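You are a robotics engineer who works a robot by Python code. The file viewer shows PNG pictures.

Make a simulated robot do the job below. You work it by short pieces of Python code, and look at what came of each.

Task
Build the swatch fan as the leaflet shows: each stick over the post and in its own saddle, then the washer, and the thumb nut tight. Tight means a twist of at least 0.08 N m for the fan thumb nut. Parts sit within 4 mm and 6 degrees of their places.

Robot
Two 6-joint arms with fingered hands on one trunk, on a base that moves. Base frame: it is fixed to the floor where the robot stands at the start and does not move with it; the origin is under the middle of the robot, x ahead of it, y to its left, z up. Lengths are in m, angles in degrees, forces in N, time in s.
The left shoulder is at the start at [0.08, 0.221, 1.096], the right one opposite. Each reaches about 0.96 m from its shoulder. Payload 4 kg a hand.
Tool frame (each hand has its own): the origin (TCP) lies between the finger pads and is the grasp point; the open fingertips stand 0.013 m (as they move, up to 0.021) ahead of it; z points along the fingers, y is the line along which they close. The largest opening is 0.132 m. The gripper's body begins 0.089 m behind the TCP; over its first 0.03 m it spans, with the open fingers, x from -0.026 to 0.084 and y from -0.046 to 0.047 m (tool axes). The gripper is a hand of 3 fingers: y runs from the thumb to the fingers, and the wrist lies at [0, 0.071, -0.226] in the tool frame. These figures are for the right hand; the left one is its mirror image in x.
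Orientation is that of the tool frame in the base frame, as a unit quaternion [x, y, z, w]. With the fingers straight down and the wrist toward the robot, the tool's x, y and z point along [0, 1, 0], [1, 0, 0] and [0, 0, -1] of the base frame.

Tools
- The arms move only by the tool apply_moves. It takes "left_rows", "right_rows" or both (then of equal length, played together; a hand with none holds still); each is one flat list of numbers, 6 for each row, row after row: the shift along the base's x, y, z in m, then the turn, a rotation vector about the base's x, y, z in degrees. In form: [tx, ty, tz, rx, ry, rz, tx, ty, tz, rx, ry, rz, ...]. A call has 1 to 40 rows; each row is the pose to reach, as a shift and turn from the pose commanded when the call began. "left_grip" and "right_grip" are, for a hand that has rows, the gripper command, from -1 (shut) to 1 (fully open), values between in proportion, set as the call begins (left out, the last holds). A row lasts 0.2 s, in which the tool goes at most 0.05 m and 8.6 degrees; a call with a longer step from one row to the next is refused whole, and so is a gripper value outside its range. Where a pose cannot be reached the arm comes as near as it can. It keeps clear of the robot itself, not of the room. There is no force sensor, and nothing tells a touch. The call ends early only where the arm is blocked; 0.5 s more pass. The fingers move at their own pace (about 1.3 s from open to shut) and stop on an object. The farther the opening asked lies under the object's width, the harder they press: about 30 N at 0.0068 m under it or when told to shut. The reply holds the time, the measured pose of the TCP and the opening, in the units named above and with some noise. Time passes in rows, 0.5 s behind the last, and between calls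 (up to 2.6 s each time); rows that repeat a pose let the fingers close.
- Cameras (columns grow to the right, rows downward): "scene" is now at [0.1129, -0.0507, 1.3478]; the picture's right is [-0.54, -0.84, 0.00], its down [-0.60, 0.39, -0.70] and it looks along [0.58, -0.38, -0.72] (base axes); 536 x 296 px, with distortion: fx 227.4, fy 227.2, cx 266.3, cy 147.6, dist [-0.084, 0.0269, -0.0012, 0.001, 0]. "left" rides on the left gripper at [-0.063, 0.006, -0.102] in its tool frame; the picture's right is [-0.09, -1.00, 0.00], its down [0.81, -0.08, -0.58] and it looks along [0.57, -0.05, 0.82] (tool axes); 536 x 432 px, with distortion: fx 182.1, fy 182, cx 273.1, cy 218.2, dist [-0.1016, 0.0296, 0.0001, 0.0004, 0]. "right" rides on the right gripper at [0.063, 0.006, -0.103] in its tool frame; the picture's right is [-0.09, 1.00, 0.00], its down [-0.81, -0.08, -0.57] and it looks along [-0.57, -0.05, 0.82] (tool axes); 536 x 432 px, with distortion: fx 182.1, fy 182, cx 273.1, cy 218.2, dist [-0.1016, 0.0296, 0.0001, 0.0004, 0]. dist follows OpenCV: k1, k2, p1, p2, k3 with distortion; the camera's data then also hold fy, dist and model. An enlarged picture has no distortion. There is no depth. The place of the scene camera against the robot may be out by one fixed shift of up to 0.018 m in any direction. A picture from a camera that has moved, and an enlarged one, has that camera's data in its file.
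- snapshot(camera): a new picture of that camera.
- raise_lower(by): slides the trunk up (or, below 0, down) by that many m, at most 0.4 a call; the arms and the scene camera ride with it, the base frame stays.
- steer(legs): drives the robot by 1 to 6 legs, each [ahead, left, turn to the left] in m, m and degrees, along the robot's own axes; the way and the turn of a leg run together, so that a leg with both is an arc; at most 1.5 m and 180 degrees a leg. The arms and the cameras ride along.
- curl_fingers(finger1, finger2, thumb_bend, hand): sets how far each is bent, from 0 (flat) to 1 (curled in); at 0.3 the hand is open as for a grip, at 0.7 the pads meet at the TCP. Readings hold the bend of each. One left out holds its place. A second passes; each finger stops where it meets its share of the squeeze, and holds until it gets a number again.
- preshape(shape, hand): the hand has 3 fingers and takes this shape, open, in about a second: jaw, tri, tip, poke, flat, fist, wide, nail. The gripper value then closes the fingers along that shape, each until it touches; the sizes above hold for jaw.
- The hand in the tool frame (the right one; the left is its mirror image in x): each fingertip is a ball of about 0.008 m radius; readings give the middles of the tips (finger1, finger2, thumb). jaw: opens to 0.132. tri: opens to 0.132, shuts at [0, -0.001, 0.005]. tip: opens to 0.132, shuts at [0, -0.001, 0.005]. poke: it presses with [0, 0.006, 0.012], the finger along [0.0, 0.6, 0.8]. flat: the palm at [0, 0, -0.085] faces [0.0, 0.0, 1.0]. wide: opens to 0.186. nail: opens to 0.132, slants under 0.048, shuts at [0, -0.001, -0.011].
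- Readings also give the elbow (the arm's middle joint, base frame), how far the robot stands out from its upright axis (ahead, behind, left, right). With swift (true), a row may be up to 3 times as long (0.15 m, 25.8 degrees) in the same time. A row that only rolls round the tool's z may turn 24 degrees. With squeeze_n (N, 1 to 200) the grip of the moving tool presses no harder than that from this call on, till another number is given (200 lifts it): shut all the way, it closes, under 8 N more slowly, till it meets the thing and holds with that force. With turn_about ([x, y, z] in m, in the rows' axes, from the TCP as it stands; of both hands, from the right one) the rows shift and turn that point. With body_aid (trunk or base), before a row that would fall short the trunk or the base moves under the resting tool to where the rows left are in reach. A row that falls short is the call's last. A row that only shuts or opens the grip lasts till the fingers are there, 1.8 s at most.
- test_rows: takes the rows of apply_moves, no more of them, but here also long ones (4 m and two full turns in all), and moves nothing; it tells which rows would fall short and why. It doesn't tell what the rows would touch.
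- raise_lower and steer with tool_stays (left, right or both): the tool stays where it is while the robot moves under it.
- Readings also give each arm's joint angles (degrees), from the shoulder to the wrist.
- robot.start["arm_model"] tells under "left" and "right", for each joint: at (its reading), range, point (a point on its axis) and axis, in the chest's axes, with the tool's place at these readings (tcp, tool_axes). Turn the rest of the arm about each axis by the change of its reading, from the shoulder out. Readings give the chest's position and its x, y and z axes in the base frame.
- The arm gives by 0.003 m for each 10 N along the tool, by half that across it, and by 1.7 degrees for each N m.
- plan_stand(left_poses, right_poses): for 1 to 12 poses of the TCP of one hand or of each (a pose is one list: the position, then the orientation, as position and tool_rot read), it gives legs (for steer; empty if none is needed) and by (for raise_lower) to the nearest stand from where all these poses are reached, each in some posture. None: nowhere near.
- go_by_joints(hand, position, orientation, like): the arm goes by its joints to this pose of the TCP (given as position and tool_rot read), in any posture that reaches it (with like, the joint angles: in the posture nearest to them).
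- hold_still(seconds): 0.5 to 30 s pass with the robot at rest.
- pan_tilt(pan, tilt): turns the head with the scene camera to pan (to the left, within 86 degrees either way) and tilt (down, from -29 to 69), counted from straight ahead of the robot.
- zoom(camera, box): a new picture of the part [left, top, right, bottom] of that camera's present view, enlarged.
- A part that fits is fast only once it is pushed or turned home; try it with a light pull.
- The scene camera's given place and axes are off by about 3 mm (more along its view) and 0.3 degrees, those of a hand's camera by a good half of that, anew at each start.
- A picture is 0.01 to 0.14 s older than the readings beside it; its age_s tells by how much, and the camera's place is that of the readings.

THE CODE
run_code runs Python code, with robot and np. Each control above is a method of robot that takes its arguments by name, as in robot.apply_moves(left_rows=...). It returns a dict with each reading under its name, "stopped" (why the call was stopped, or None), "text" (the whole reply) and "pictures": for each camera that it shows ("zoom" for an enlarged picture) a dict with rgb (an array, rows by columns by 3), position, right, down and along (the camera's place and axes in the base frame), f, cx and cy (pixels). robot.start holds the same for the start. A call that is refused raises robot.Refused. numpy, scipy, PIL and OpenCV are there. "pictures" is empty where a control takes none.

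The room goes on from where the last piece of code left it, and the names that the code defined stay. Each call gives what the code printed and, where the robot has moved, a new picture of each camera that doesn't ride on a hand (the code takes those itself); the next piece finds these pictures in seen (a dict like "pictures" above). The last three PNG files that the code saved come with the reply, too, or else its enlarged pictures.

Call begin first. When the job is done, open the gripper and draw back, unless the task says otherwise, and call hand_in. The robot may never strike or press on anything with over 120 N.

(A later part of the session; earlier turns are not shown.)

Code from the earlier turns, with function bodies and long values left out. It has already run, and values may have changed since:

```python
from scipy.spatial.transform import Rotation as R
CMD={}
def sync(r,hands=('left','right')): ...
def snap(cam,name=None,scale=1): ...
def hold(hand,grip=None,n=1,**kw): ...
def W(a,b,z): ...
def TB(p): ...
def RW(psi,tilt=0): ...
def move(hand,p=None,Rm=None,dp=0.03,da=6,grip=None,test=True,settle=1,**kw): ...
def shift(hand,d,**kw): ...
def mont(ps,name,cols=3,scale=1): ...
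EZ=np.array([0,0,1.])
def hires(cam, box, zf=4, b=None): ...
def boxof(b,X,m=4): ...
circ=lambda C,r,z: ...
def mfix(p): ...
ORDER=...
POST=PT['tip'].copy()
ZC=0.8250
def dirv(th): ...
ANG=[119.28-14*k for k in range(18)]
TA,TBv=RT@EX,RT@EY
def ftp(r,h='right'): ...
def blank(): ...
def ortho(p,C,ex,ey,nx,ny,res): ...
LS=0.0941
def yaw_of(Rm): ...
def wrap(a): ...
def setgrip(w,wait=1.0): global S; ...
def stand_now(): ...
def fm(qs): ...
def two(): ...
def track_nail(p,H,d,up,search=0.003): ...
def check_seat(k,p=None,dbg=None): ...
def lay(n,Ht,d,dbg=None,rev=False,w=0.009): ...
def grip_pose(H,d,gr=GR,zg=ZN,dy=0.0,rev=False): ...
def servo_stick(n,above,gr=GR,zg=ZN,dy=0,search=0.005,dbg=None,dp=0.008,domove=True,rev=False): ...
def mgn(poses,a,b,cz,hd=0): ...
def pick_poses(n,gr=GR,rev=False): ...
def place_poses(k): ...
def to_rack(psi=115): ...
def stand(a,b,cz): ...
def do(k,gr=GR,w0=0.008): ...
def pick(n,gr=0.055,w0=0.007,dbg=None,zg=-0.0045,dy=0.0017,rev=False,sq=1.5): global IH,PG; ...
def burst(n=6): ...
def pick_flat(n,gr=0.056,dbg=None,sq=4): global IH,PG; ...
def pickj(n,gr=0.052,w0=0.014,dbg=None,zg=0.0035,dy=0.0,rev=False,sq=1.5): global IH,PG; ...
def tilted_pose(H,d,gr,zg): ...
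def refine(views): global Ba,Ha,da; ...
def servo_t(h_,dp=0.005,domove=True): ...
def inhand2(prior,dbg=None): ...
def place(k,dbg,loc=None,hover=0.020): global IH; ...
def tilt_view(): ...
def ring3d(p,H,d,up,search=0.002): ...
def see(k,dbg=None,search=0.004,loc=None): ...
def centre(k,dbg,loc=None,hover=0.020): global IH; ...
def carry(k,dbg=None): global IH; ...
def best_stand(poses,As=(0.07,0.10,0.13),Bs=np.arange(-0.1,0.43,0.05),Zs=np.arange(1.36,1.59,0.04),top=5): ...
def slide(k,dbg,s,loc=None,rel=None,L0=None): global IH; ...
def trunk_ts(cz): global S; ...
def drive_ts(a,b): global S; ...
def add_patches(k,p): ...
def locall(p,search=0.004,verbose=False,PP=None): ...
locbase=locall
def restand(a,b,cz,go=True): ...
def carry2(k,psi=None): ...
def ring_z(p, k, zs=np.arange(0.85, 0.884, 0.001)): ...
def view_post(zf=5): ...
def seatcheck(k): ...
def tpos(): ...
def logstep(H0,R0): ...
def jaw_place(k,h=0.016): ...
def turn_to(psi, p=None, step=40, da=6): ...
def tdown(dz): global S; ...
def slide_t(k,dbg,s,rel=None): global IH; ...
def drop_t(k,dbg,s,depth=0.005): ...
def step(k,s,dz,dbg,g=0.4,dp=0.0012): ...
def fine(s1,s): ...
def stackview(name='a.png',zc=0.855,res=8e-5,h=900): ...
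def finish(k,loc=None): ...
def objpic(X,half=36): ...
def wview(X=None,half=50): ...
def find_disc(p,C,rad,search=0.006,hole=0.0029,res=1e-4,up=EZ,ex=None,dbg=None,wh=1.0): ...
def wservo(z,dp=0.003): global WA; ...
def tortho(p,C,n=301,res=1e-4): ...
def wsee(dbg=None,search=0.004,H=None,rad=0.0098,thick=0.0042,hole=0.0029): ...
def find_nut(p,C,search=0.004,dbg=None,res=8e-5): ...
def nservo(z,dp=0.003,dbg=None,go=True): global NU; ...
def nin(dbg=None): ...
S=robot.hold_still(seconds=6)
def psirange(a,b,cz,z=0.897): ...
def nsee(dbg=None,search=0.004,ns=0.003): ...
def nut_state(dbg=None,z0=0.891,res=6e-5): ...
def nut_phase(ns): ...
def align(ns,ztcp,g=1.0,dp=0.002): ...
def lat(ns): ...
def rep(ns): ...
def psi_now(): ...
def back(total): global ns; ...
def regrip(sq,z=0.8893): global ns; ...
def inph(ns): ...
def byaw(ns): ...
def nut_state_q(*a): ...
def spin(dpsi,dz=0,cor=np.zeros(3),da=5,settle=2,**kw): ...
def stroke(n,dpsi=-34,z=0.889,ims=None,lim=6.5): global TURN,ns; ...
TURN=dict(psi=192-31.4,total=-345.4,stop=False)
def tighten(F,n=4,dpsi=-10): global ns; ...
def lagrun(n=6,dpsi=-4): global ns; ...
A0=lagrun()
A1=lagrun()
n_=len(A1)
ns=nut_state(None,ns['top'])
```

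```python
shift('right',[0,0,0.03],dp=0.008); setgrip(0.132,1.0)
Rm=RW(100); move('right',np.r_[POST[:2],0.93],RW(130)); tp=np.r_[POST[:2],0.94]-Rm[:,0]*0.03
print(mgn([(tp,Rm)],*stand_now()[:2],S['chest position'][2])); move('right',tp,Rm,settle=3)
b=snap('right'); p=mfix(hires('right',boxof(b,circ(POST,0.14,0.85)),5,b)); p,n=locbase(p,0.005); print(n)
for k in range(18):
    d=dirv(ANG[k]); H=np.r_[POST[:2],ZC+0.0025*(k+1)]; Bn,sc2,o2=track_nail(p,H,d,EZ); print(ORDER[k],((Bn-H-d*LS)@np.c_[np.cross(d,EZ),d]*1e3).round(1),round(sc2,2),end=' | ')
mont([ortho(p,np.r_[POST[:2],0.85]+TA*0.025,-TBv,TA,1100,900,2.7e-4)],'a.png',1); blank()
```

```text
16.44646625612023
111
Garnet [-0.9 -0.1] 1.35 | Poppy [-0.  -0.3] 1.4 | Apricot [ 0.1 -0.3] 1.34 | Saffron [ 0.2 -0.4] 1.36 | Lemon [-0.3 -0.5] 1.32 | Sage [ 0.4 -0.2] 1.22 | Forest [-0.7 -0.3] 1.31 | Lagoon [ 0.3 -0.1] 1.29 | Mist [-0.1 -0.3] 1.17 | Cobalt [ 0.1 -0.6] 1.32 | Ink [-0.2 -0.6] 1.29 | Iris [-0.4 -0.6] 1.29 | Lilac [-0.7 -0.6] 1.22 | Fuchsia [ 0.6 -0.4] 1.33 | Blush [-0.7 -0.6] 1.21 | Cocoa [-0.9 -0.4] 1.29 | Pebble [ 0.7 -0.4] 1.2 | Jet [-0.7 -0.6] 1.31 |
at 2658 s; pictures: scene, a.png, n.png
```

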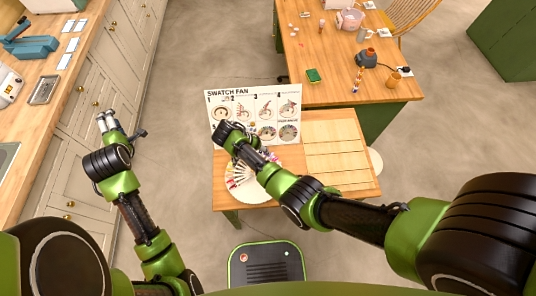

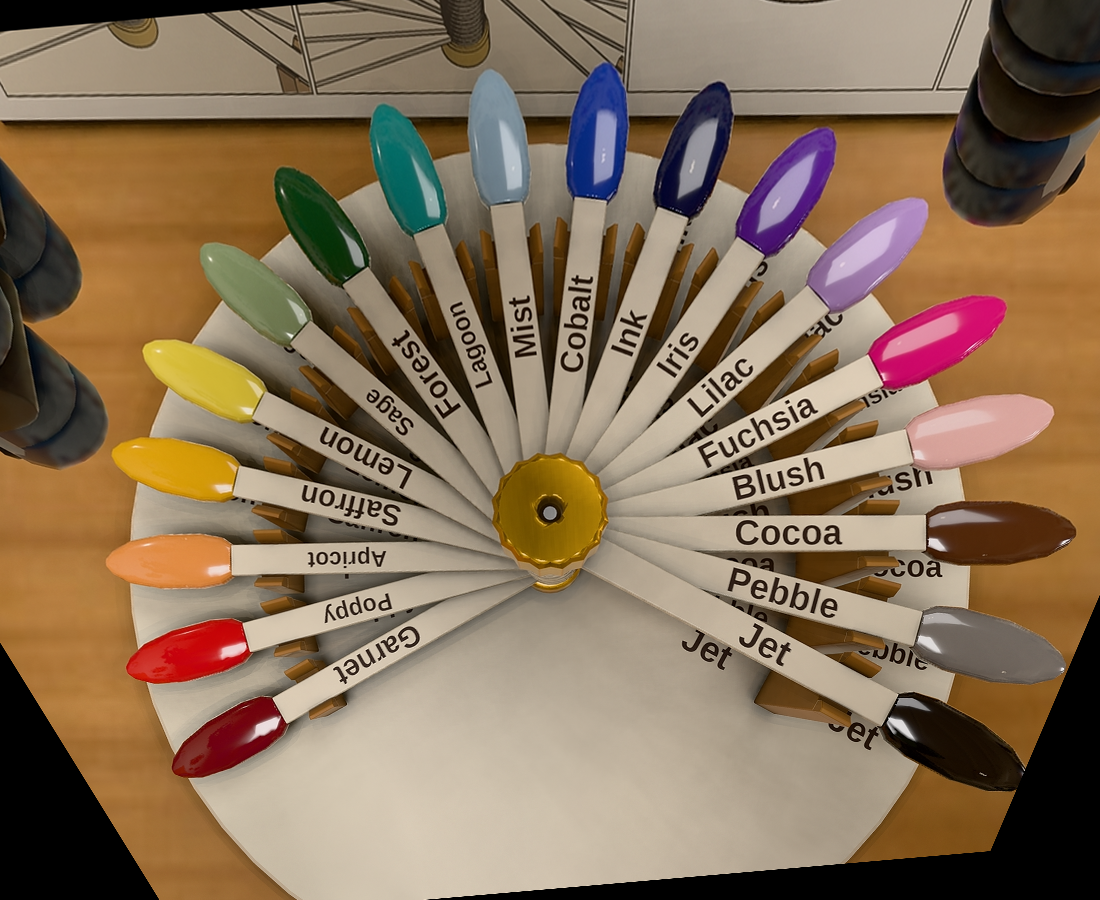

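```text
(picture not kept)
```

```python
pv=np.r_[POST[:2],0.915]+dirv(215)*0.085
move('right',pv+EZ*0.02,RW(125)); move('right',pv,RW(125),settle=2)
o,z=stackview(zc=0.86,h=800); mont([o,z],'a.png',2)
move('right',pv+EZ*0.05,RW(125)); move('right',W(0.50,-0.22,0.98),RW(115),grip=1.0)
sync(S,('left',)); hold('left',1.0,n=8)
S=robot.steer(legs=[[-0.15,0,0]]); sync(S); S=robot.hold_still(seconds=3)
print(S['stopped'],S['left_gripper_width'],S['right_gripper_width'],TB(S['right_position']))
b=snap('scene'); q=hires('scene',boxof(b,[W(0.46,-0.52,0.80),W(0.46,0.25,0.80),W(0.91,-0.52,0.82),W(0.91,0.25,1.07)]),4,b); mont([q],'b.png',1,1.2); blank()
```

```text
n 86
elev 47.12049350131484
None 0.1321 0.1309 [ 0.3526 -0.2234  0.9808]
at 2672 s; pictures: scene, a.png, b.png, n.png
```

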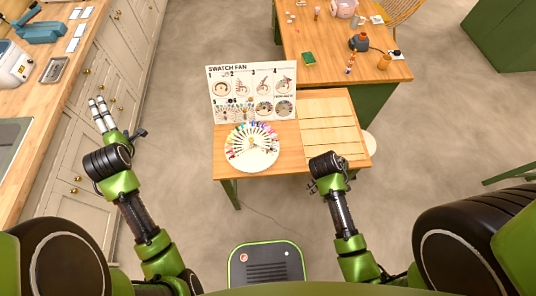

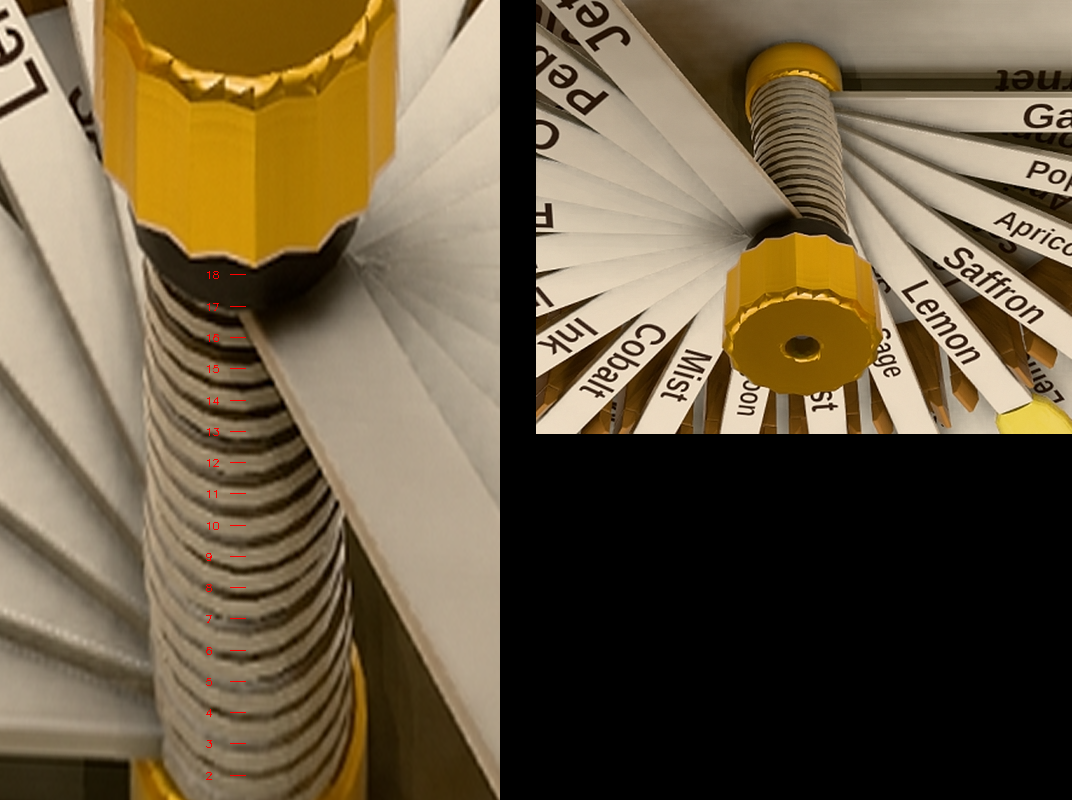

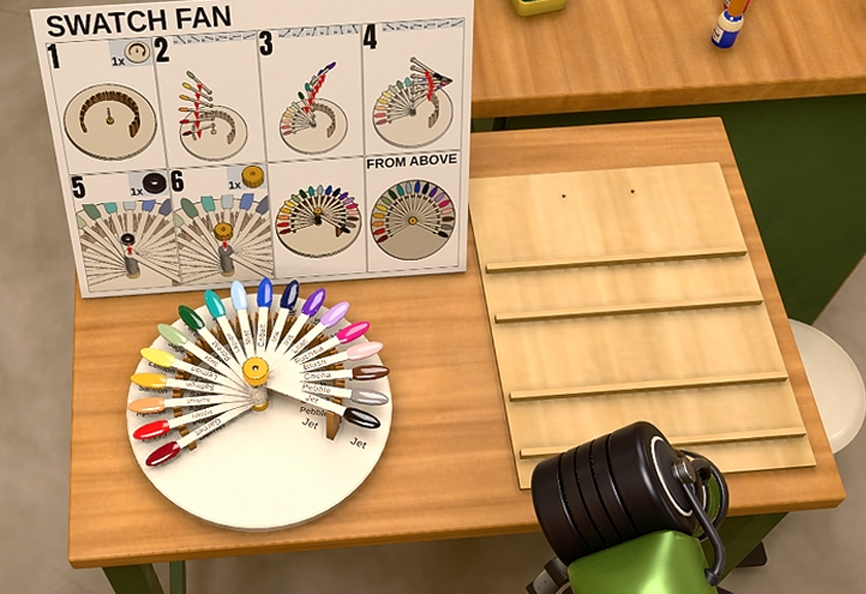

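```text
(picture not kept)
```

Request:
hand_in()

```text
Handed in.
```

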